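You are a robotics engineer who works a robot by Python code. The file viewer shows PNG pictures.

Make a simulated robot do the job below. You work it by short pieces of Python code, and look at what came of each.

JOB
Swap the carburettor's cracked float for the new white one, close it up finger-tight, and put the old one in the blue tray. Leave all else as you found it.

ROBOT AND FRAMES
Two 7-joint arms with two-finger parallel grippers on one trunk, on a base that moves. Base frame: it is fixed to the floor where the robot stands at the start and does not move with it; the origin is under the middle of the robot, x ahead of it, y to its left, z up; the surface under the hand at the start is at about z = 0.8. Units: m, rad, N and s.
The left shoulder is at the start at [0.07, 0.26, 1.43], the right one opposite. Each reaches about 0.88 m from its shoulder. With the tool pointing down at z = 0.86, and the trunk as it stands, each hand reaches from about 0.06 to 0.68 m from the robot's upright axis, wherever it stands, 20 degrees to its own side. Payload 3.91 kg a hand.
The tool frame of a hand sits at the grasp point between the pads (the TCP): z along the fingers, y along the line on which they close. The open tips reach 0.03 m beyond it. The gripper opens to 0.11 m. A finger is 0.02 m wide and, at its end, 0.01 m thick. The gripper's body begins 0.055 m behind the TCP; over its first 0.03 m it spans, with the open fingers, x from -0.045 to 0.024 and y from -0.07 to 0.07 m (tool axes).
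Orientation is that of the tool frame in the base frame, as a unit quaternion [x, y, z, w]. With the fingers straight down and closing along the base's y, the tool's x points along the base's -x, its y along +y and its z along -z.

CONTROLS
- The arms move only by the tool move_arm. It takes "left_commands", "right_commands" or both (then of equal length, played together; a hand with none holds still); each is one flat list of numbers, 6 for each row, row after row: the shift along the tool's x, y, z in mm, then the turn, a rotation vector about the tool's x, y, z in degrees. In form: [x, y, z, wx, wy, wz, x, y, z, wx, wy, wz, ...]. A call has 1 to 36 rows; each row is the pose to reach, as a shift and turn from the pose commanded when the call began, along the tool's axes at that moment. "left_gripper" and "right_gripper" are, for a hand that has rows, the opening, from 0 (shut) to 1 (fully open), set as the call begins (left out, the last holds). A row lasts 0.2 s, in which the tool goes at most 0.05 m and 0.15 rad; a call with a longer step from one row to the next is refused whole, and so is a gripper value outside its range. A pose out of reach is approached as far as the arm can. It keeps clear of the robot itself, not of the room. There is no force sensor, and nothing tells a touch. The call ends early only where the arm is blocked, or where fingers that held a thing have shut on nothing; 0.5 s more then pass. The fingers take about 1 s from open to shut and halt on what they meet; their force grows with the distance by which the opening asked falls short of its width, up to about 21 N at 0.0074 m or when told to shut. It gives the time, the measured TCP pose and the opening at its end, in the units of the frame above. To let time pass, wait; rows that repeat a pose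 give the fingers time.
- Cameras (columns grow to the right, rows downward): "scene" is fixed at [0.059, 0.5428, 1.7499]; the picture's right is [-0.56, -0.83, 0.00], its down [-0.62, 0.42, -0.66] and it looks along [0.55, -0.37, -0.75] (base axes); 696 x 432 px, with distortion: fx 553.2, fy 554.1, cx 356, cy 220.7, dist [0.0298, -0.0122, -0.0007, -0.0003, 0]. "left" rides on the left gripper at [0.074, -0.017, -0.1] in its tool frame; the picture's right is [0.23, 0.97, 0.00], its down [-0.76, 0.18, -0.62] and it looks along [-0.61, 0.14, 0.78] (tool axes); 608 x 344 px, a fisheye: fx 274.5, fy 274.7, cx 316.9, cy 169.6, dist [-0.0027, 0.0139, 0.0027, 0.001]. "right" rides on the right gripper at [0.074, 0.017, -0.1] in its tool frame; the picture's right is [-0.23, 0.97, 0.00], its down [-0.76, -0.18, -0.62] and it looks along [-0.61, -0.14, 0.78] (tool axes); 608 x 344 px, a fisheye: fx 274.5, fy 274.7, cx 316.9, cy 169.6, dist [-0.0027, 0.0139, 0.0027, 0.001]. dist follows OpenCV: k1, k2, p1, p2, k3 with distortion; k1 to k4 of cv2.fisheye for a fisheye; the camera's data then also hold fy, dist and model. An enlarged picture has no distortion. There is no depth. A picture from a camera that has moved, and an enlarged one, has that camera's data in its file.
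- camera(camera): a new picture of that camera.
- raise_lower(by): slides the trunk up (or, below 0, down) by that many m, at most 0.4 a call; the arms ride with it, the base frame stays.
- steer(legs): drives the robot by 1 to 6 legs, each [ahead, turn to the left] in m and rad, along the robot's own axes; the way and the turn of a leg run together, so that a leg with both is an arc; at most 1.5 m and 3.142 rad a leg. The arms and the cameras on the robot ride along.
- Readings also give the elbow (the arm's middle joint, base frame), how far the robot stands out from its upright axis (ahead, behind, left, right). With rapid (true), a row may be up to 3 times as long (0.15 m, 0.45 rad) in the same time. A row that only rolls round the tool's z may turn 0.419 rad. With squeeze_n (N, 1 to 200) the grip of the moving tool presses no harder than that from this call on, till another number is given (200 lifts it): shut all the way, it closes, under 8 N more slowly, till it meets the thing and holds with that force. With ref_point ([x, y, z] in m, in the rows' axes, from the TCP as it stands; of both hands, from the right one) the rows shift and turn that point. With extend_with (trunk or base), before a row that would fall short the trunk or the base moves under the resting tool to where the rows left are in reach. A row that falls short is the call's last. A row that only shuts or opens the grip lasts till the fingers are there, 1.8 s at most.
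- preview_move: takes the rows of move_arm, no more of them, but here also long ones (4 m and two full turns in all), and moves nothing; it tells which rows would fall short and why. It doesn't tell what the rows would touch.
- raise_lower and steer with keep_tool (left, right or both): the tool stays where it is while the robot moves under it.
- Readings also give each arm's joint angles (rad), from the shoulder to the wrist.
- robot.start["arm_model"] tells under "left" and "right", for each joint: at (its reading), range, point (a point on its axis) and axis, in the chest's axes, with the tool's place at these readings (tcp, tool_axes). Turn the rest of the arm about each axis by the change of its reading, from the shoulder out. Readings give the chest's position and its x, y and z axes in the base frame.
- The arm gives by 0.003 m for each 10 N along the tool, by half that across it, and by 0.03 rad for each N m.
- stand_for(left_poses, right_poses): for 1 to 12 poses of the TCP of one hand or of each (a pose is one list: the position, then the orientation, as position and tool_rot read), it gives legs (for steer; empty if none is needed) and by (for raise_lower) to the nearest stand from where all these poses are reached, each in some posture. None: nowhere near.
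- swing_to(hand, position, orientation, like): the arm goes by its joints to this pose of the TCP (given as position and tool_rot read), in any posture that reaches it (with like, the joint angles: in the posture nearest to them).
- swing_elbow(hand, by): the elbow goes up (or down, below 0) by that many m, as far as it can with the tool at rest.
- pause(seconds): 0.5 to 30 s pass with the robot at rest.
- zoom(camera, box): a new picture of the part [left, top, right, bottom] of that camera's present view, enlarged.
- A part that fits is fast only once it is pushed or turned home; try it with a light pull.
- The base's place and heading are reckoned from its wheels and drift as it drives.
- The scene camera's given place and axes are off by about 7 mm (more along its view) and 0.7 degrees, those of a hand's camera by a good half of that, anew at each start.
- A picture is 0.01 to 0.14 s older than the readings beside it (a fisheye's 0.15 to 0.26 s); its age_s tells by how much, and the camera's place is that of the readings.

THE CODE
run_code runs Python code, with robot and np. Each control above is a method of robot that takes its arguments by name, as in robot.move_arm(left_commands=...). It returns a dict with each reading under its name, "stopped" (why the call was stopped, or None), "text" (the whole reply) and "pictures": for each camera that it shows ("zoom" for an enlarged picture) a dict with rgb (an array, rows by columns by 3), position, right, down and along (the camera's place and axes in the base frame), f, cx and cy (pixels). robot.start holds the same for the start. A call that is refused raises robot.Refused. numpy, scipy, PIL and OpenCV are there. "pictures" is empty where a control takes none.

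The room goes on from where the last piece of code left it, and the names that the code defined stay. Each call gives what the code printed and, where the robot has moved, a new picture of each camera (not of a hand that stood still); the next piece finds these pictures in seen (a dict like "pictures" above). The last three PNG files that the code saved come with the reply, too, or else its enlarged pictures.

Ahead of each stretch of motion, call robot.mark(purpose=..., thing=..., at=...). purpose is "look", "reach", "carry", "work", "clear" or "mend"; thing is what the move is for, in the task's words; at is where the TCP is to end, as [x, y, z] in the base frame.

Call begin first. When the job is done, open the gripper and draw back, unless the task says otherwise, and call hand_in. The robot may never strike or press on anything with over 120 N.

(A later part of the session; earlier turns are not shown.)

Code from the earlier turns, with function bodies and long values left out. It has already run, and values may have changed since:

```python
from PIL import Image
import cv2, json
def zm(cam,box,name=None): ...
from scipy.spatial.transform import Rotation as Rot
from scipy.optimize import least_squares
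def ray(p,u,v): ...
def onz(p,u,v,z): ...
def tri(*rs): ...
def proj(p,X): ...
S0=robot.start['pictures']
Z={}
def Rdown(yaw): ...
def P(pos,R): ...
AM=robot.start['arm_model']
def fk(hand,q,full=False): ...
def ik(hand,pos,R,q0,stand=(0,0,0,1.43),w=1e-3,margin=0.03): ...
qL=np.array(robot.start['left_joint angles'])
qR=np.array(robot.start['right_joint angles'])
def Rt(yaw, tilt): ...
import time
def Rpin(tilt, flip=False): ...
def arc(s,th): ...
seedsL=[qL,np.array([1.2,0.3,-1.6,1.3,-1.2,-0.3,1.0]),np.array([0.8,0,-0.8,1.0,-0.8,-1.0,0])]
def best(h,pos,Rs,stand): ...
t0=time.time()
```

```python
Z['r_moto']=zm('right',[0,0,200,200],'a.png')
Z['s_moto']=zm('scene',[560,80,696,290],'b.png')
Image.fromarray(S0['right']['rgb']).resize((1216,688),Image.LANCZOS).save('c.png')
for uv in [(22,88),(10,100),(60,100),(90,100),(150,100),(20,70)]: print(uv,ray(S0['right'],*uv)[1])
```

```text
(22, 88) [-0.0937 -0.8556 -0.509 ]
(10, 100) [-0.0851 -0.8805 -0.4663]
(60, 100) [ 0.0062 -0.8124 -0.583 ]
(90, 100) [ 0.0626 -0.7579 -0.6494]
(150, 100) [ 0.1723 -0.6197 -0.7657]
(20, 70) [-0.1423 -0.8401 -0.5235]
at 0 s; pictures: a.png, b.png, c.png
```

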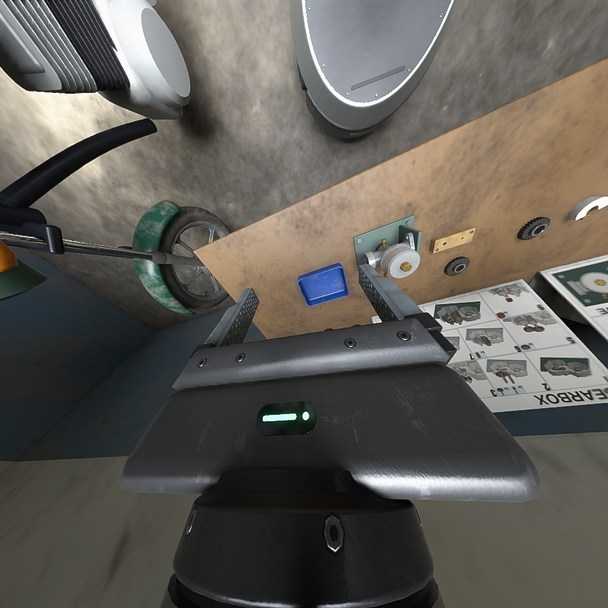

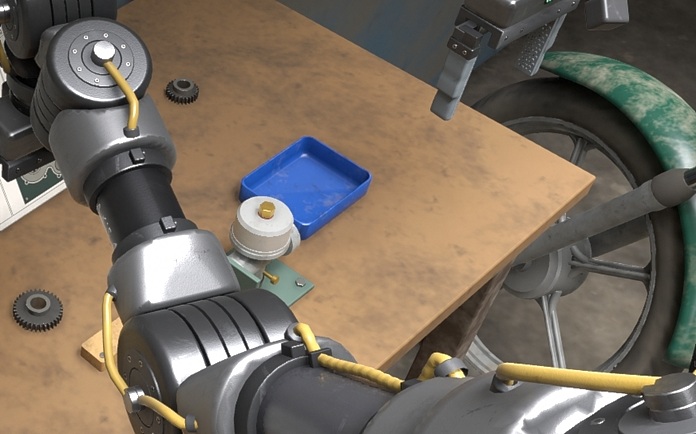

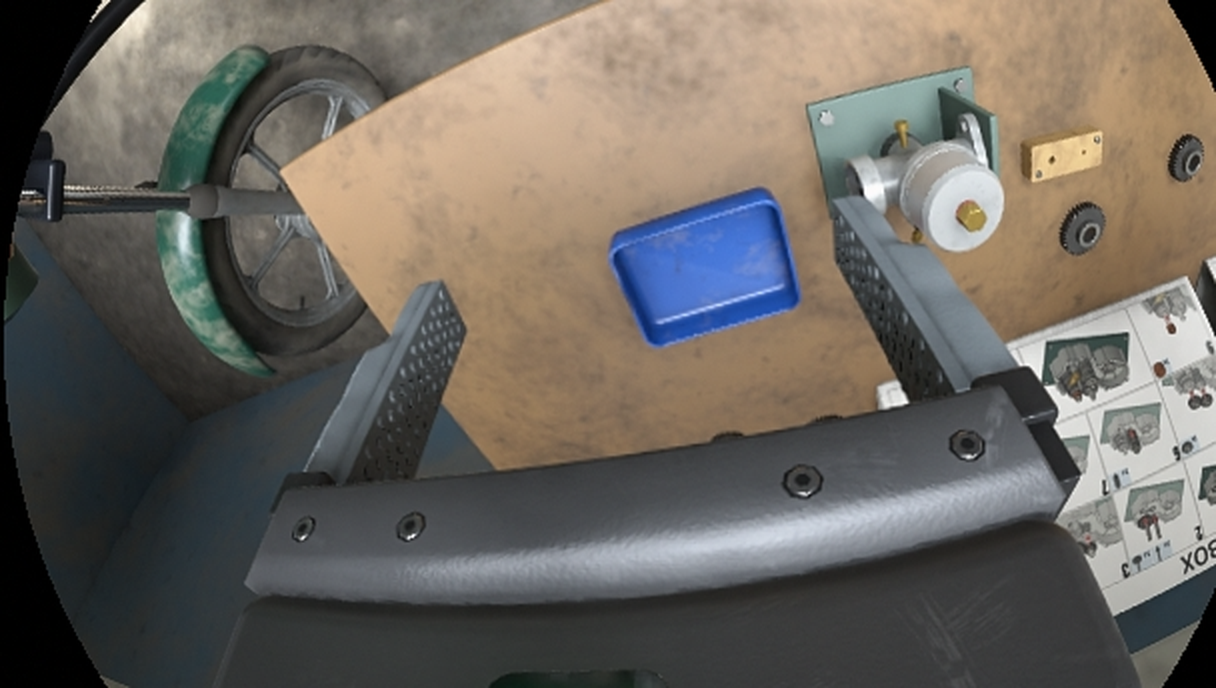

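```python
print('fork',tri(ray(S0['right'],95,100),ray(Z['s_moto'],690,183)))
print('mudguard tip',tri(ray(S0['right'],137,186),ray(Z['s_moto'],541,66)))
for uv in [(350,108),(350,140),(298,60),(450,40)]: print(uv,onz(Z['r_moto'],*uv,0.25),onz(Z['r_moto'],*uv,0.03))
for uv in [(190,85),(157,125),(55,240)]: print(uv,onz(Z['r_moto'],*uv,0.3),onz(Z['r_moto'],*uv,0.8))
for st in [arc(0.2,-0.45),arc(0.2,-0.5),arc(0.22,-0.45),arc(0.24,-0.45),arc(0.24,-0.42)]:
    stand=st+(1.43,); print(np.round(stand,3))
    for n,h,pos,Rs in [('Lbolt','left',[0.589,-0.17,1.0],[Rdown(-120)]),('Lcarb7','left',[0.589,-0.17,0.93],[Rdown(7)]),('Lcarb7up','left',[0.589,-0.17,0.96],[Rdown(7)]),('Lcarb7tilt','left',[0.589,-0.17,0.98],[Rt(7,-15)]),('Lcarb187','left',[0.589,-0.17,0.97],[Rdown(187)]),('Ltray','left',[0.66,-0.315,0.84],[Rdown(-100)]),('Lnew','left',[0.605,0.245,0.835],[Rdown(-154)]),('Lnew2','left',[0.605,0.245,0.835],[Rdown(26)]),('Lblk','left',[0.61,-0.026,0.97],[Rdown(-100)]),
       ('R0','right',[0.57,-0.2,0.93],[Rpin(0)]),('R0back','right',[0.575,-0.25,0.93],[Rpin(0)]),('R0park','right',[0.52,-0.47,0.93],[Rpin(0)]),('R15','right',[0.57,-0.21,0.93],[Rpin(15)]),('R30','right',[0.57,-0.22,0.92],[Rpin(30)]),('R0f','right',[0.57,-0.2,0.93],[Rpin(0,True)]),('R30f','right',[0.57,-0.22,0.92],[Rpin(30,True)]),('R60f','right',[0.57,-0.23,0.91],[Rpin(60,True)])]:
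        q,e=best(h,pos,Rs,stand); print('   ',n,q.round(2),f'{e*1000:.0f}')
```

```text
fork (array([ 0.4968, -1.0278,  0.5807]), [np.float64(15.04), np.float64(15.04)])
mudguard tip (array([ 0.6011, -0.649 ,  0.91  ]), [np.float64(11.07), np.float64(11.07)])
(350, 108) [ 0.2281 -0.0941  0.25  ] [ 0.1782 -0.0377  0.03  ]
(350, 140) [ 0.3147 -0.0966  0.25  ] [ 0.2853 -0.0408  0.03  ]
(298, 60) [ 0.081  -0.2699  0.25  ] [-0.0037 -0.2552  0.03  ]
(450, 40) [0.1623 0.2383 0.25  ] [0.0968 0.3736 0.03  ]
(190, 85) [ 0.0595 -0.6589  0.3   ] [ 0.2754 -0.4727  0.8   ]
(157, 125) [ 0.1079 -0.8505  0.3   ] [ 0.2962 -0.5551  0.8   ]
(55, 240) [ 0.3265 -1.7947  0.3   ] [ 0.3903 -0.9614  0.8   ]
[ 0.193 -0.044 -0.45   1.43 ]
    Lbolt [ 1.27  0.15 -1.77  1.76 -1.39 -0.33  1.54] 0
    Lcarb7 [ 0.17 -0.04 -0.65  1.7   0.26 -1.86  0.96] 0
    Lcarb7up [ 0.15 -0.09 -0.53  1.77 -0.   -1.93  1.11] 6
    Lcarb7tilt [ 0.27  0.09 -0.86  1.87 -0.   -1.93  1.42] 4
    Lcarb187 [ 1.22  0.15 -1.8   1.69 -1.34 -0.38  0.54] 0
    Ltray [ 0.72 -0.32 -0.58  0.41 -0.39 -1.13 -0.3 ] 4
    Lnew [-0.17  0.96 -0.47  1.75 -1.   -0.71 -0.6 ] 0
    Lnew2 [-0.17 -0.16  0.75  1.81  0.11 -1.57  0.03] 0
    Lblk [ 1.13  0.54 -1.73  2.03 -1.39 -0.51  1.75] 0
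    R0 [ 0.28 -0.13 -0.89  1.51  0.55 -1.83  1.36] 0
    R0back [ 0.28 -0.09 -0.77  1.54  0.51 -1.84  1.27] 0
    R0park [ 0.21  0.06 -0.2   1.64  0.35 -1.86  0.84] 0
    R15 [ 0.18 -0.26 -0.51  1.52  0.51 -1.84  1.06] 0
    R30 [ 0.25 -0.32 -0.36  1.34  1.03 -1.93  0.44] 6
    R0f [ 0.19 -0.31 -0.34  1.47 -0.87 -1.86 -0.9 ] 0
    R30f [ 1.03  0.2  -1.66  1.34 -0.99 -0.    0.45] 0
    R60f [ 0.97  0.19 -1.76  0.96 -0.8   0.73  0.2 ] 0
[ 0.192 -0.049 -0.5    1.43 ]
    Lbolt [ 1.27  0.22 -1.77  1.83 -1.39 -0.35  1.59] 0
    Lcarb7 [ 0.14 -0.   -0.6   1.75  0.26 -1.88  0.97] 0
    Lcarb7up [ 0.11 -0.06 -0.48  1.82 -0.   -1.93  1.1 ] 9
    Lcarb7tilt [ 0.23  0.13 -0.82  1.92 -0.   -1.93  1.43] 7
    Lcarb187 [ 1.21  0.21 -1.79  1.75 -1.34 -0.4   0.58] 0
    Ltray [ 0.63 -0.26 -0.5   0.6  -0.32 -1.25 -0.39] 0
    Lnew [-0.3   0.97 -0.38  1.77 -0.95 -0.69 -0.62] 0
    Lnew2 [-0.16 -0.19  0.86  1.82  0.1  -1.57 -0.02] 0
    Lblk [ 1.12  0.61 -1.73  2.08 -1.37 -0.53  1.77] 0
    R0 [ 0.3  -0.18 -0.92  1.45  0.56 -1.81  1.33] 0
    R0back [ 0.3  -0.14 -0.8   1.48  0.52 -1.82  1.25] 0
    R0park [ 0.25  0.03 -0.26  1.6   0.36 -1.84  0.85] 0
    R15 [ 0.2  -0.29 -0.55  1.46  0.51 -1.82  1.05] 0
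    R30 [ 0.26 -0.32 -0.46  1.32  1.11 -1.93  0.4 ] 19
    R0f [ 0.22 -0.32 -0.41  1.41 -0.85 -1.83 -0.88] 0
    R30f [ 1.04  0.12 -1.68  1.26 -1.    0.02  0.42] 0
    R60f [ 0.67 -0.18  0.64  0.18 -1.38 -1.44 -1.07] 0
[ 0.213 -0.049 -0.45   1.43 ]
    Lbolt [ 1.28  0.13 -1.8   1.82 -1.39 -0.35  1.62] 0
    Lcarb7 [ 0.14 -0.02 -0.68  1.74  0.25 -1.87  1.01] 0
    Lcarb7up [ 0.11 -0.07 -0.56  1.81 -0.   -1.93  1.14] 9
    Lcarb7tilt [ 0.25  0.11 -0.91  1.9  -0.   -1.93  1.46] 8
    Lcarb187 [ 1.21  0.13 -1.8   1.74 -1.36 -0.4   0.61] 0
    Ltray [ 0.62 -0.31 -0.56  0.58 -0.3  -1.24 -0.38] 0
    Lnew [-0.2   1.   -0.55  1.8  -0.91 -0.71 -0.58] 0
    Lnew2 [-0.2  -0.2   0.79  1.85  0.1  -1.56 -0.  ] 0
    Lblk [ 1.13  0.52 -1.77  2.08 -1.39 -0.54  1.83] 0
    R0 [ 0.25 -0.1  -0.92  1.59  0.52 -1.85  1.41] 0
    R0back [ 0.24 -0.06 -0.79  1.61  0.48 -1.86  1.32] 0
    R0park [ 0.16  0.07 -0.19  1.71  0.34 -1.87  0.86] 0
    R15 [ 0.13 -0.23 -0.54  1.59  0.49 -1.86  1.1 ] 0
    R30 [ 0.17 -0.32 -0.33  1.45  0.85 -1.93  0.57] 4
    R0f [ 0.13 -0.3  -0.36  1.55 -0.83 -1.88 -0.93] 0
    R30f [ 1.01  0.23 -1.65  1.42 -0.99 -0.05  0.48] 0
    R60f [ 0.93  0.25 -1.69  1.06 -0.83  0.64  0.18] 0
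[ 0.232 -0.053 -0.45   1.43 ]
    Lbolt [ 1.28  0.11 -1.82  1.87 -1.39 -0.36  1.7 ] 0
    Lcarb7 [ 0.11 -0.   -0.72  1.79  0.24 -1.88  1.06] 0
    Lcarb7up [ 0.08 -0.05 -0.61  1.86 -0.   -1.93  1.18] 11
    Lcarb7tilt [ 0.23  0.13 -0.96  1.94  0.   -1.93  1.51] 13
    Lcarb187 [ 1.19  0.12 -1.81  1.79 -1.38 -0.43  0.68] 0
    Ltray [ 0.55 -0.29 -0.59  0.7  -0.35 -1.3  -0.31] 0
    Lnew [-0.21  1.04 -0.63  1.84 -0.83 -0.71 -0.56] 0
    Lnew2 [-0.21 -0.25  0.84  1.88  0.08 -1.55 -0.05] 0
    Lblk [ 1.14  0.5  -1.82  2.14 -1.39 -0.56  1.91] 0
    R0 [ 0.22 -0.07 -0.95  1.65  0.49 -1.87  1.47] 0
    R0back [ 0.21 -0.03 -0.81  1.68  0.45 -1.87  1.37] 0
    R0park [ 0.11  0.08 -0.18  1.78  0.32 -1.88  0.87] 0
    R15 [ 0.09 -0.21 -0.57  1.66  0.47 -1.87  1.13] 0
    R30 [ 0.1  -0.32 -0.31  1.54  0.72 -1.93  0.67] 4
    R0f [ 0.08 -0.28 -0.39  1.62 -0.79 -1.89 -0.96] 0
    R30f [ 0.98  0.26 -1.65  1.5  -0.99 -0.1   0.52] 0
    R60f [ 0.89  0.29 -1.64  1.15 -0.84  0.56  0.19] 0
[ 0.233 -0.05  -0.42   1.43 ]
    Lbolt [ 1.28  0.07 -1.82  1.83 -1.39 -0.35  1.67] 0
    Lcarb7 [ 0.13 -0.02 -0.75  1.75  0.25 -1.88  1.05] 0
    Lcarb7up [ 0.1  -0.07 -0.63  1.83 -0.   -1.93  1.18] 9
    Lcarb7tilt [ 0.25  0.1  -0.98  1.91 -0.   -1.93  1.51] 11
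    Lcarb187 [ 1.2   0.08 -1.81  1.75 -1.38 -0.42  0.65] 0
    Ltray [ 0.66 -0.32 -0.69  0.53 -0.53 -1.17 -0.1 ] 0
    Lnew [-0.18  1.   -0.61  1.83 -0.9  -0.74 -0.57] 0
    Lnew2 [-0.23 -0.23  0.76  1.87  0.09 -1.55 -0.01] 0
    Lblk [ 1.15  0.46 -1.82  2.11 -1.39 -0.55  1.9 ] 0
    R0 [ 0.2  -0.04 -0.92  1.68  0.47 -1.87  1.49] 0
    R0back [ 0.19 -0.01 -0.79  1.71  0.44 -1.88  1.38] 0
    R0park [ 0.08  0.09 -0.14  1.8   0.32 -1.89  0.86] 0
    R15 [ 0.07 -0.19 -0.54  1.69  0.47 -1.88  1.14] 0
    R30 [ 0.08 -0.32 -0.25  1.58  0.64 -1.93  0.71] 5
    R0f [ 0.06 -0.27 -0.36  1.66 -0.77 -1.9  -0.98] 0
    R30f [ 0.98  0.3  -1.65  1.54 -0.98 -0.11  0.53] 0
    R60f [ 0.87  0.34 -1.62  1.19 -0.84  0.55  0.19] 0
at 0 s; pictures: none, as the robot has not moved
```

```python
ST=dict(robot.start)
LOG=[]
def upd(r):
    global ST
    ST={**ST,**{k:v for k,v in r.items() if k!='pictures'}}; LOG.append({k:v for k,v in r.items() if k!='pictures'}); return r
def pose(h): return np.array(ST[h+'_position'],float),Rot.from_quat(ST[h+'_tool_rot'])
def shot(cam,box=None,name=None):
    if box is None: p=robot.camera(camera=cam)['pictures'][cam]
    else: p=robot.zoom(camera=cam,box=[float(b) for b in box])['pictures']['zoom']
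    p=dict(p); p['cam']=cam
    if cam!='scene': p['tp'],p['tR']=pose(cam); p['w']=ST[cam+'_gripper_width']
    if name: Image.fromarray(p['rgb']).save(name)
    return p
# finger pictures for calibration (at rest)
Z['lf1']=shot('left',[170,80,230,140]); Z['lf2']=shot('left',[385,125,445,185])
Z['rf1']=shot('right',[185,130,245,190]); Z['rf2']=shot('right',[405,90,465,150])
Z['l0w']=shot('left',[0,0,608,344]); Z['r0w']=shot('right',[0,0,608,344])
robot.mark(purpose='reach',thing='carburettor bowl bolt',at=[0.589,-0.17,0.95])
r=upd(robot.steer(legs=[[0.22,-0.45]])); print(r['text'])
```

```text
time: 2.4
left_position: [0.8153, -0.2327, 1.0628]
left_tool_rot: [0.221, 0.975, 0.0, 0.001]
left_gripper_width: 0.1101
left_joint angles: [0.728, -0.197, -0.222, 1.176, 0.009, -1.925, 0.288]
left_elbow: [0.5941, -0.0286, 1.1737]
right_position: [0.5255, -0.5812, 1.0777]
right_tool_rot: [0.22, 0.976, 0.0, 0.0]
right_gripper_width: 0.1098
right_joint angles: [1.367, 0.805, -1.545, 1.655, -1.461, -0.15, 2.41]
right_elbow: [0.3073, -0.6566, 1.375]
trunk travel left (down, up): [-0.94, 0.0]
robot x, y, heading: [0.2105, -0.0449, -0.446]
stands out: [0.673, 0.284, 0.328, 0.582]
chest position: [0.2098, -0.0467, 1.4288]
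chest axes: [[0.9036, -0.4283, 0.0008], [0.4283, 0.9036, -0.0004], [-0.0006, 0.0007, 1.0]]
at 2 s; pictures: scene, right, left, 032_zoom.png, 033_zoom.png, 034_zoom.png
```

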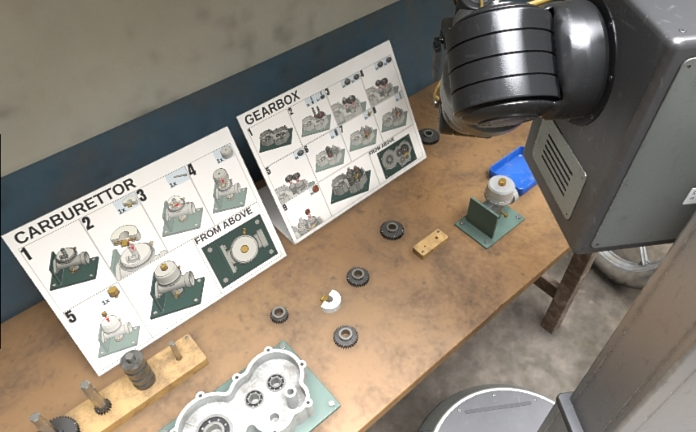

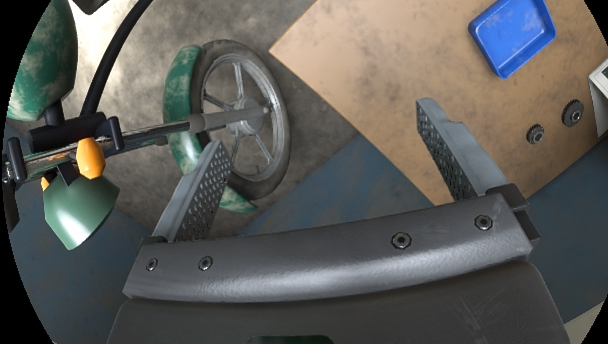

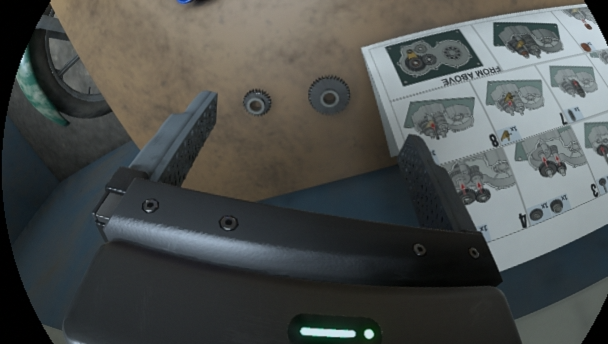

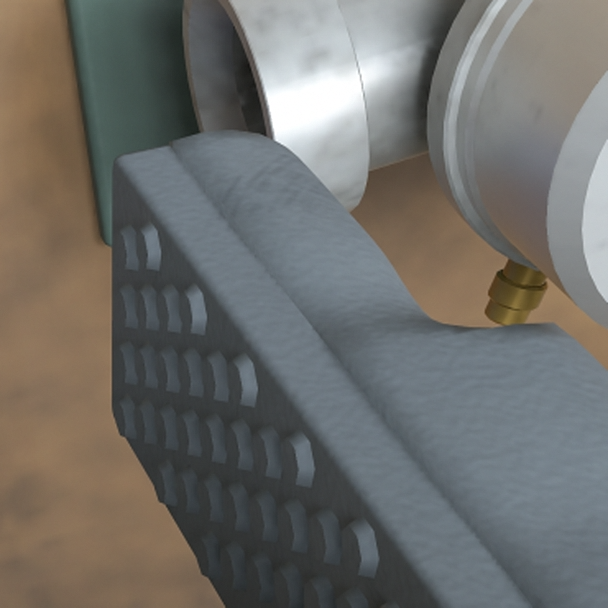

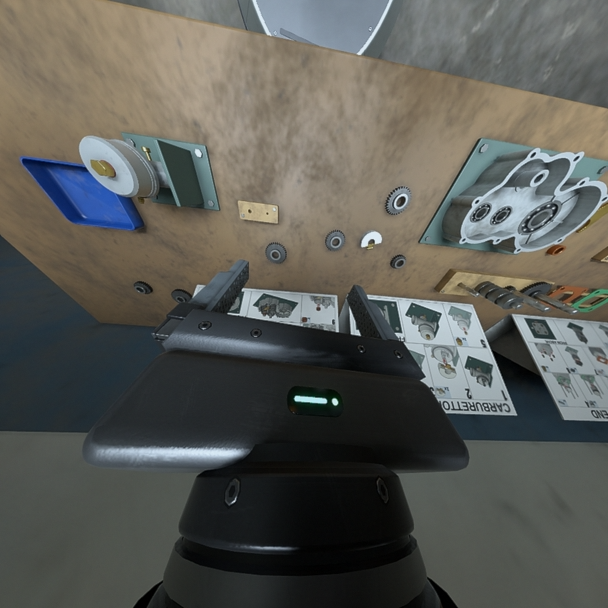

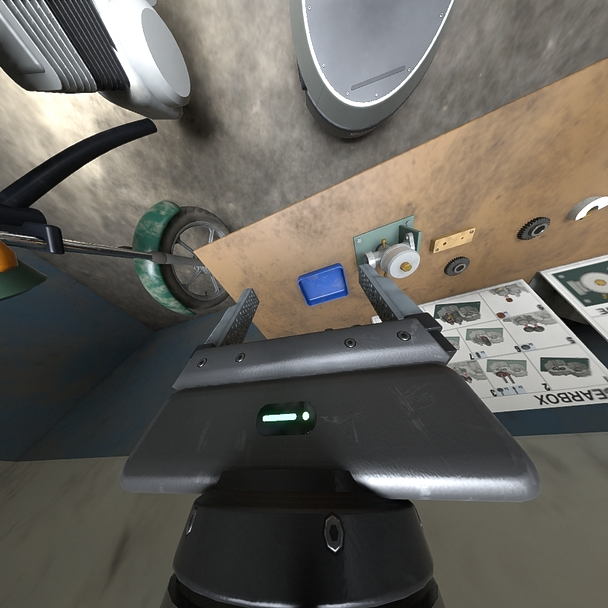

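```python
def ext(p):
    Rc=np.stack([p['right'],p['down'],p['along']],1); RT=p['tR'].as_matrix()
    return RT.T@(np.array(p['position'])-p['tp']),RT.T@Rc
for k in ['lf1','rf1']: print(k,ext(Z[k]))
pl=shot('left');pr=shot('right'); print(ext(pl),ext(pr))
print(repr(pl['position']),pl['position'][0],ST['left_position'],ST['left_tool_rot'])
def overlay(p,pts,name=None,col=(255,0,0),img=None,r=3):
    im=p['rgb'].copy() if img is None else img
    for u,v in proj(p,np.array(pts)):
        if abs(u)<5000 and abs(v)<5000: cv2.circle(im,(int(round(u*16)),int(round(v*16))),int(r*16),col,1,cv2.LINE_AA,4)
    if name: Image.fromarray(im).save(name)
    return im
def tipp(p): return [p['tp']+p['tR'].apply([x,s*p['w']/2,0.03]) for x in(-0.01,0,0.01) for s in (-1,1)]
Image.fromarray(np.hstack([overlay(Z[k],tipp(Z[k])) for k in ['lf1','lf2']])).save('a.png')
Image.fromarray(np.hstack([overlay(Z[k],tipp(Z[k])) for k in ['rf1','rf2']])).save('b.png')
Z['s_carb2']=shot('scene',[410,165,540,260],'c.png')
```

```text
lf1 (array([ 0.0748, -0.0175, -0.1   ]), array([[ 0.2265, -0.7619, -0.6069],
       [ 0.974 ,  0.1766,  0.1418],
       [-0.0008, -0.6232,  0.7821]]))
rf1 (array([ 0.0769,  0.017 , -0.1016]), array([[-0.2272, -0.7611, -0.6077],
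       [ 0.9739, -0.1776, -0.1415],
       [-0.0003, -0.6238,  0.7815]]))
(array([ 0.0734, -0.0176, -0.1003]), array([[ 0.2306, -0.7621, -0.605 ],
       [ 0.973 ,  0.1808,  0.143 ],
       [ 0.0005, -0.6216,  0.7832]])) (array([ 0.0754,  0.0158, -0.1007]), array([[-0.2268, -0.7605, -0.6085],
       [ 0.9739, -0.1765, -0.1424],
       [ 0.0009, -0.625 ,  0.7806]]))
array([ 0.7413, -0.2169,  1.1629]) 0.7413 [0.8153, -0.2327, 1.0628] [0.221, 0.975, 0.0, 0.001]
at 2 s; pictures: a.png, b.png, c.png
```

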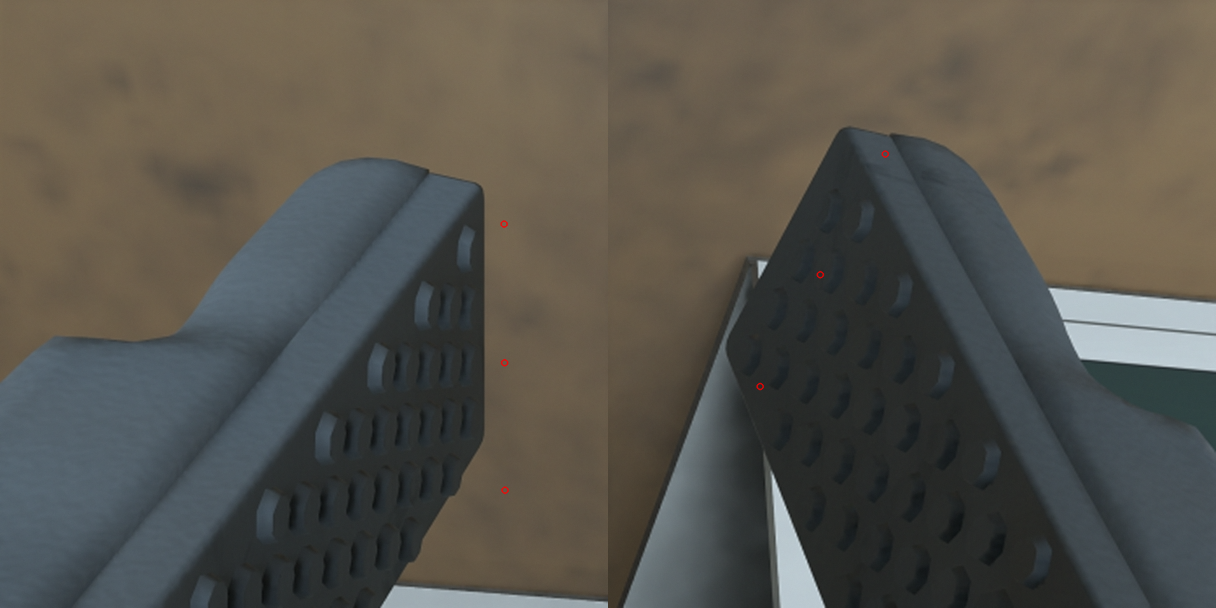

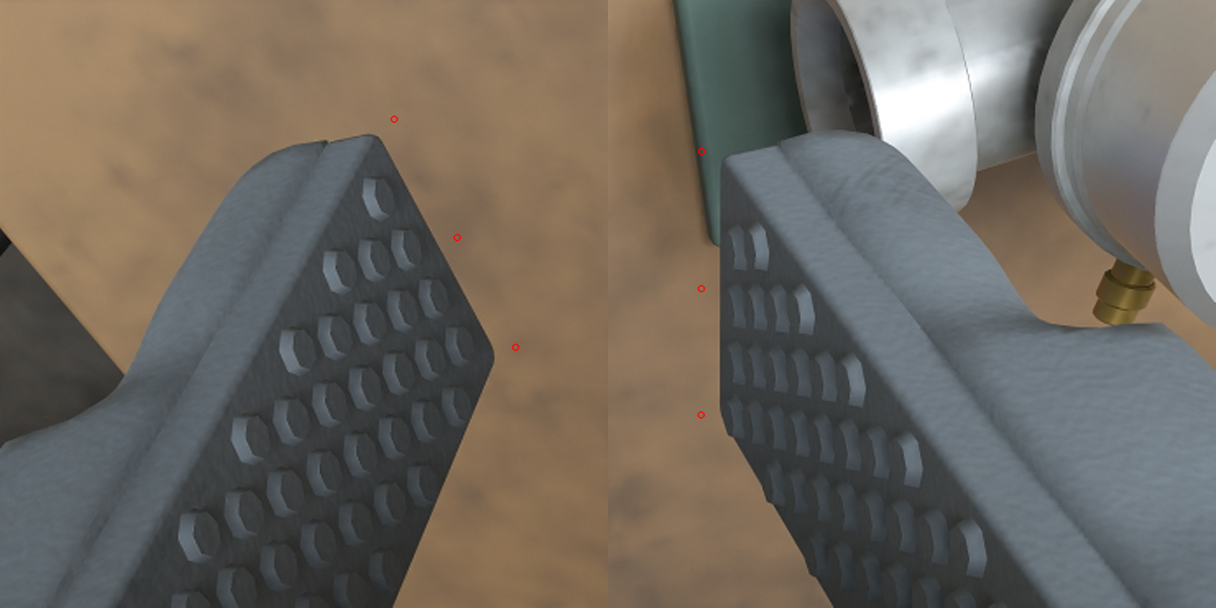

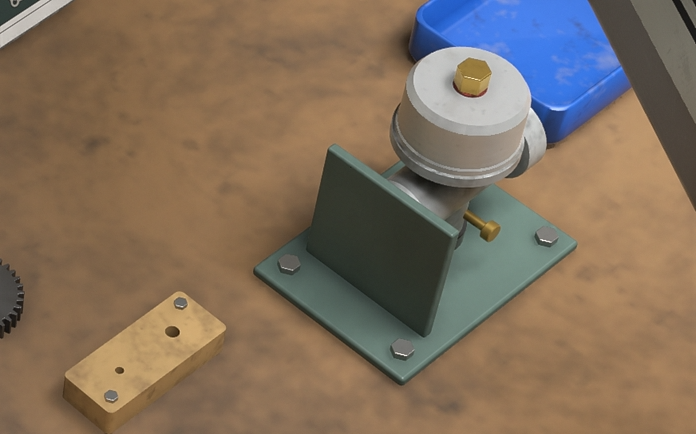

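```python
def orth(M):
    U,_,Vt=np.linalg.svd(M); return U@Vt
NOM={'left':(np.array([0.0742,-0.0172,-0.1]),orth(np.array([[0.227,-0.7615,-0.607],[0.974,0.1775,0.1415],[0,-0.6232,0.782]]))),
     'right':(np.array([0.0742,0.0172,-0.1]),orth(np.array([[-0.227,-0.7615,-0.607],[0.974,-0.1775,-0.1415],[0,-0.6232,0.782]])))}
EXT=dict(NOM)
def pin_proj(p,Xc): return np.stack([Xc[:,0]/Xc[:,2]*p['f']+p['cx'],Xc[:,1]/Xc[:,2]*p['f']+p['cy']],1)
FO={'left':[('lf1',(1,-1),(484,184)),('lf1',(-1,-1),(484,440)),('lf2',(1,1),(236,125)),('lf2',(-1,1),(117,347))],
    'right':[('rf1',(1,-1),(377,134)),('rf1',(-1,-1),(495,358)),('rf2',(1,1),(113,156)),('rf2',(-1,1),(112,413))]}
for h in FO:
    def f(x):
        out=[]
        for k,(sx,sy),uv in FO[h]:
            X=np.array([[sx*x[3],sy*0.0553,0.03]]); Xc=(X-NOM[h][0]-x[:3])@NOM[h][1]
            out+=list(pin_proj(Z[k],Xc)[0]-uv)
        return out
    s=least_squares(f,[0,0,0,0.01]); print(h,s.x*1000,np.round(s.fun,1))
    EXT[h]=(NOM[h][0]+s.x[:3],NOM[h][1])
STAND=(0.2102,-0.0458,-0.444,1.429)
qL=np.array(ST['left_joint angles'])
qb,e=ik('left',[0.589,-0.17,1.01],Rdown(158),np.array([1.33,0.13,-1.9,1.82,-1.33,-0.35,0.19]),STAND,margin=0.1); print(qb,e)
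Rb=Rot.from_euler('z',STAND[2]).as_matrix(); Ob=np.array([STAND[0],STAND[1],STAND[3]])
for s in np.linspace(0,1,9):
    t,RT,pts,_=fk('left',qL+(qb-qL)*s,True); print((Rb@t+Ob),(Rb@RT)[:,2],Rb@pts[3]+Ob)
```

```text
left [ 0.0904  1.9703 -3.6256  9.6378] [-2.4  5.8  0.1  5.6 -0.1 -6.7  2.6 -5. ]
right [ 1.6514 -0.3478  0.8917  9.6067] [-1.3 -1.1  0.6 -3.1  0.9  1.5 -0.2  2.4]
[ 1.3466  0.1094 -1.8552  1.833  -1.3288 -0.2944  0.2088] 3.2011631756246743e-07
[ 0.8158 -0.2317  1.0617] [ 0.0009  0.0001 -1.    ] [ 0.5929 -0.029   1.1733]
[ 0.8475 -0.2904  1.1291] [ 0.3757 -0.111  -0.9201] [ 0.6135 -0.0297  1.192 ]
[ 0.8371 -0.3554  1.191 ] [ 0.5885 -0.3102 -0.7466] [ 0.6326 -0.0289  1.2113]
[ 0.7882 -0.4116  1.2263] [ 0.6079 -0.5327 -0.5888] [ 0.6502 -0.0266  1.231 ]
[ 0.7168 -0.4429  1.2223] [ 0.4746 -0.7012 -0.5321] [ 0.6667 -0.0226  1.2511]
[ 0.6457 -0.4362  1.1799] [ 0.2747 -0.7484 -0.6037] [ 0.6821 -0.0168  1.2715]
[ 0.5953 -0.3851  1.1142] [ 0.0988 -0.637  -0.7645] [ 0.6966 -0.0092  1.2925]
[ 0.5769 -0.2925  1.0493] [ 0.005  -0.3719 -0.9283] [0.71   0.0004 1.3141]
[ 0.589 -0.17   1.01 ] [ 0. -0. -1.] [0.7223 0.0119 1.3363]
at 2 s; pictures: none, as the robot has not moved
```

```python
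CMD={'left':pose('left'),'right':pose('right')}
def rows_for(h,poses):
    p0,R0=CMD[h]; out=[]; prev=np.zeros(3)
    for p,R in poses:
        rv=(R0.inv()*R).as_rotvec(); n=np.linalg.norm(rv)
        if n>1e-6:
            alt=rv/n*(n-2*np.pi)
            if np.linalg.norm(alt-prev)<np.linalg.norm(rv-prev): rv=alt
        prev=rv
        out+=list(R0.inv().apply(np.array(p)-p0)*1000)+list(np.degrees(rv))
    return [round(float(x),4) for x in out]
def seg(a,b,step=0.035,rstep=0.13,n=None,spin=None):
    (p0,R0),(p1,R1)=a,b; p0=np.array(p0,float); p1=np.array(p1,float)
    rv=(R1*R0.inv()).as_rotvec() if spin is None else np.array([0,0,np.radians(spin)])
    if n is None: n=max(1,int(np.ceil(np.linalg.norm(p1-p0)/step-1e-9)),int(np.ceil(np.linalg.norm(rv)/rstep-1e-9)))
    return [(p0+(p1-p0)*k/n,Rot.from_rotvec(rv*k/n)*R0) for k in range(1,n+1)]
def yawof(R):
    x=R.apply([1,0,0]); return (np.degrees(np.arctan2(-x[1],-x[0])))
def rep(h):
    p,R=pose(h); cp,cR=CMD[h]
    print(h,'pos',p,'err mm',((p-cp)*1000).round(1),'rot err deg',np.degrees((R*cR.inv()).as_rotvec()).round(2),'yaw %.1f'%yawof(R),'w',ST[h+'_gripper_width'],'q',ST[h+'_joint angles'],'chest z',ST['chest position'][2],'t',ST['time'])
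def prev(h,poses):
    r=robot.preview_move(**{h+'_commands':rows_for(h,poses)}); print(r['text']); return r
def go(h,poses,grip=None,**kw):
    a={h+'_commands':rows_for(h,poses)}
    if grip is not None: a[h+'_gripper']=float(np.clip(grip/0.11,0,1))
    r=upd(robot.move_arm(**a,**kw))
    CMD[h]=(np.array(poses[-1][0],float),poses[-1][1])
    if r['stopped']: print('STOPPED',r['stopped'],r['text'])
    rep(h); return r
r=prev('left',seg(CMD['left'],([0.589,-0.17,1.0],Rdown(-22))))
print(r.keys())
```

```text
left hand would fall short: row 2, 3, 4, 5, 6, 7 (row 2: joint 6 at its end (1 is at the shoulder); short by 0.007 m and 0.0 rad; another posture of the arm reaches the last pose; with extend_with the robot looks for a place from which the rows are in reach)
dict_keys(['stopped', 'text', 'left hand would fall short', 'pictures'])
at 2 s; pictures: scene
```

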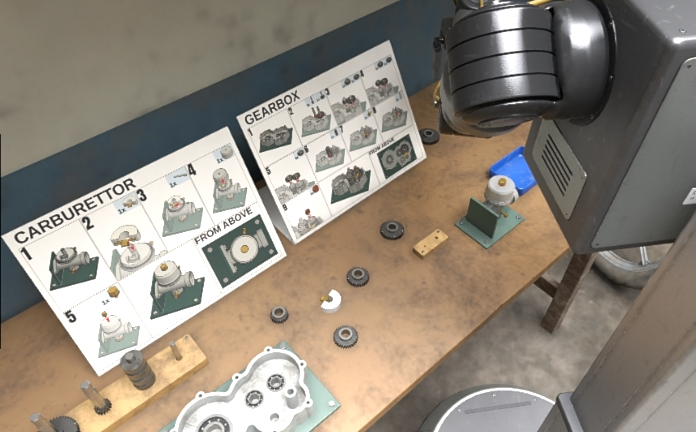

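```python
def swing(h,pos,R,like):
    r=upd(robot.swing_to(hand=h,position=[float(x) for x in pos],orientation=[float(x) for x in R.as_quat()],like=[float(x) for x in like]))
    CMD[h]=(np.array(pos,float),R)
    if r['stopped']: print('STOPPED',r['text'])
    rep(h); return r
tp=[0.589,-0.17,1.005]
qb,e=ik('left',tp,Rdown(158),np.array([1.3,0.13,-1.85,1.82,-1.36,-0.35,0.19]),STAND,margin=0.1); print(qb,e)
robot.mark(purpose='reach',thing='carburettor bowl bolt',at=[0.589,-0.17,0.95])
swing('left',tp,Rdown(158),qb)
```

```text
[ 1.3127  0.1158 -1.824   1.817  -1.358  -0.3169  0.1891] 2.0939319391538532e-07
left pos [ 0.5902 -0.1694  1.0047] err mm [ 1.2  0.6 -0.3] rot err deg [-0.2   0.16 -0.01] yaw 158.0 w 0.1101 q [1.363, 0.106, -1.901, 1.833, -1.276, -0.29, 0.204] chest z 1.4285 t 6.0
at 6 s; pictures: scene, left
```

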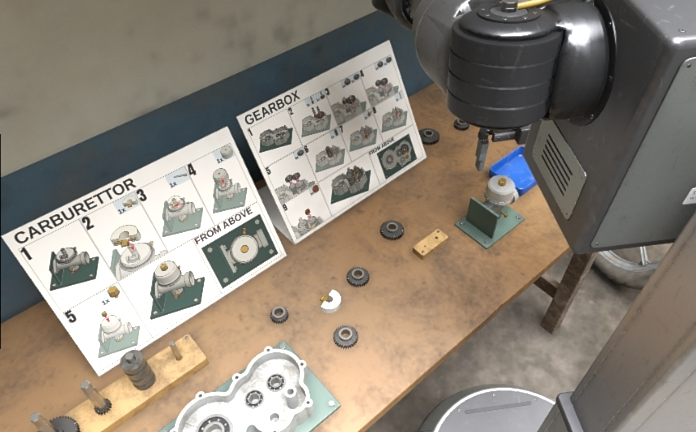

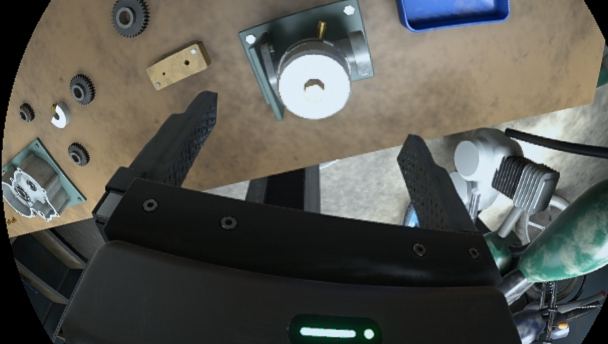

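```python
def fkw(h,st=None):
    st=st or ST
    t,RT=fk(h,st[h+'_joint angles']); C=orth(np.array(st['chest axes']).T)
    return C@t+np.array(st['chest position']),Rot.from_matrix(C@RT)
def shot(cam,box=None,name=None):
    if box is None: p=robot.camera(camera=cam)['pictures'][cam]
    else: p=robot.zoom(camera=cam,box=[float(b) for b in box])['pictures']['zoom']
    p=dict(p); p['cam']=cam; p['t']=ST['time']
    if cam!='scene':
        p['tp'],p['tR']=pose(cam); p['w']=ST[cam+'_gripper_width']; p['cp'],p['cR']=CMD[cam]; p['fk']=fkw(cam)
        Rc=orth(np.stack([p['right'],p['down'],p['along']],1)); RT=Rc@NOM[cam][1].T
        p['vp'],p['vR']=np.array(p['position'])-RT@NOM[cam][0],Rot.from_matrix(RT)
    if name: Image.fromarray(p['rgb']).save(name)
    return p
def cal(p,tool=None):
    q=dict(p); tp,tR=tool if tool is not None else (p['cp'],p['cR']); t,Rc=EXT[p['cam']]
    M=tR.as_matrix()@Rc; q['position']=tp+tR.apply(t); q['right'],q['down'],q['along']=M.T
    return q
def intool(p): return cal(p,(np.zeros(3),Rot.identity()))
FISH={h:{k:S0[h][k] for k in ['f','fy','cx','cy','dist','model']} for h in ['left','right']}
def look(cam,X,half=30,name=None):
    if cam=='scene': p=S0['scene']; W,Hh=696,432
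    else: p=cal({**FISH[cam],'cam':cam},CMD[cam]); W,Hh=608,344
    u,v=proj(p,np.array(X,float))[0]
    u=np.clip(u,half,W-half); v=np.clip(v,half,Hh-half)
    return shot(cam,[u-half,v-half,u+half,v+half],name)
V={}
V['1a']=look('left',[0.589,-0.17,0.925],40,'a.png'); V['1b']=shot('left',[230,0,385,130],'b.png'); V['1c']=shot('left',[140,30,220,100],'c.png')
p=V['1a']; print(p['f'],p['tp'],p['vp'],p['fk'][0],p['cp'])
for R in (p['tR'],p['vR'],p['fk'][1]): print(np.degrees((R*p['cR'].inv()).as_rotvec()))
```

```text
1887.4 [ 0.5902 -0.1694  1.0047] [ 0.5879 -0.1688  1.0045] [ 0.589  -0.1706  1.004 ] [ 0.589 -0.17   1.005]
[-0.203   0.1562 -0.0133]
[-0.1996  0.1883 -0.0429]
[-0.265   0.1615 -0.0794]
at 6 s; pictures: a.png, b.png, c.png
```

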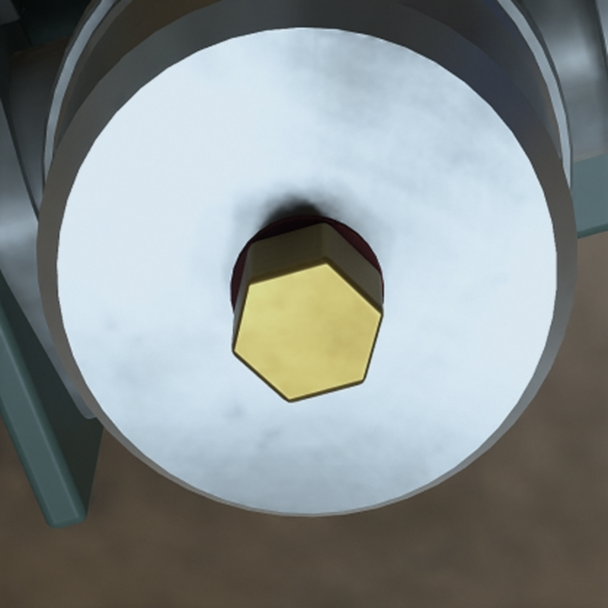

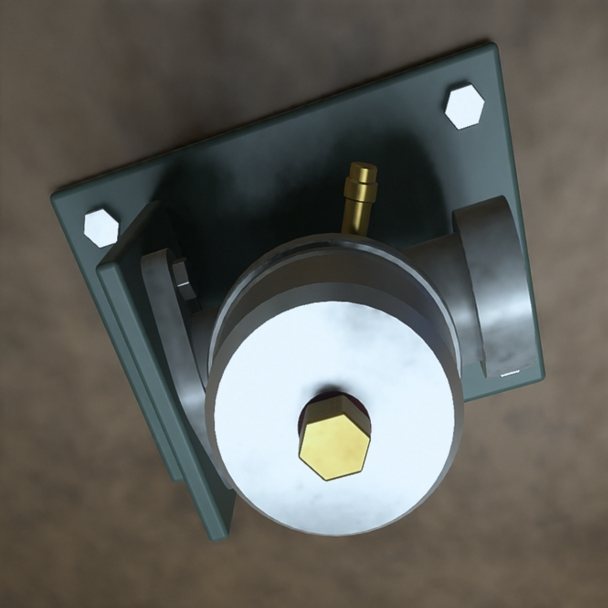

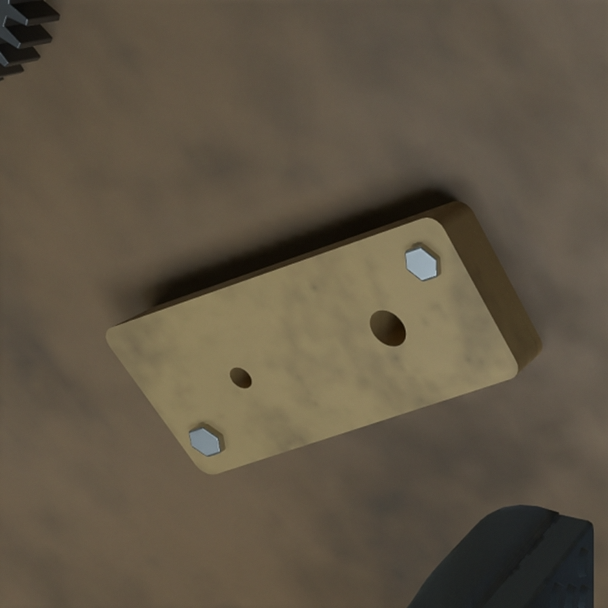

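```python
p=cal(V['1a'],(V['1a']['cp'],V['1a']['tR']))
HV1=[(250,286),(328,261),(383,312),(364,381),(290,403),(232,350)]
H=np.array([onz(p,*uv,0.931) for uv in HV1]); c=H.mean(0); print(c,np.degrees(np.arctan2(H[:,1]-c[1],H[:,0]-c[0]))%60,np.linalg.norm(H-c,axis=1))
path=seg(CMD['left'],([0.589,-0.17,0.975],None),spin=-120,rstep=0.145)
prev('left',path)
go('left',path,grip=0.032)
V['2a']=look('left',[0.589,-0.17,0.925],48,'a.png'); V['2b']=shot('left',[220,0,400,170],'b.png'); V['2c']=look('left',[0.607,-0.008,0.822],40,'c.png')
```

```text
[ 0.5899 -0.1708  0.931 ] [40.5513 35.8026 37.3032 39.1803 37.0866 34.1454] [0.0073 0.0075 0.0076 0.0075 0.0076 0.0077]
every row is in reach
left pos [ 0.5893 -0.1701  0.9759] err mm [ 0.3 -0.1  0.9] rot err deg [ 0.29 -0.14 -0.3 ] yaw 37.7 w 0.0312 q [1.475, -0.003, -2.208, 1.789, -0.967, -0.223, -1.857] chest z 1.4312 t 9.4
at 9 s; pictures: scene, left, a.png, b.png, c.png
```

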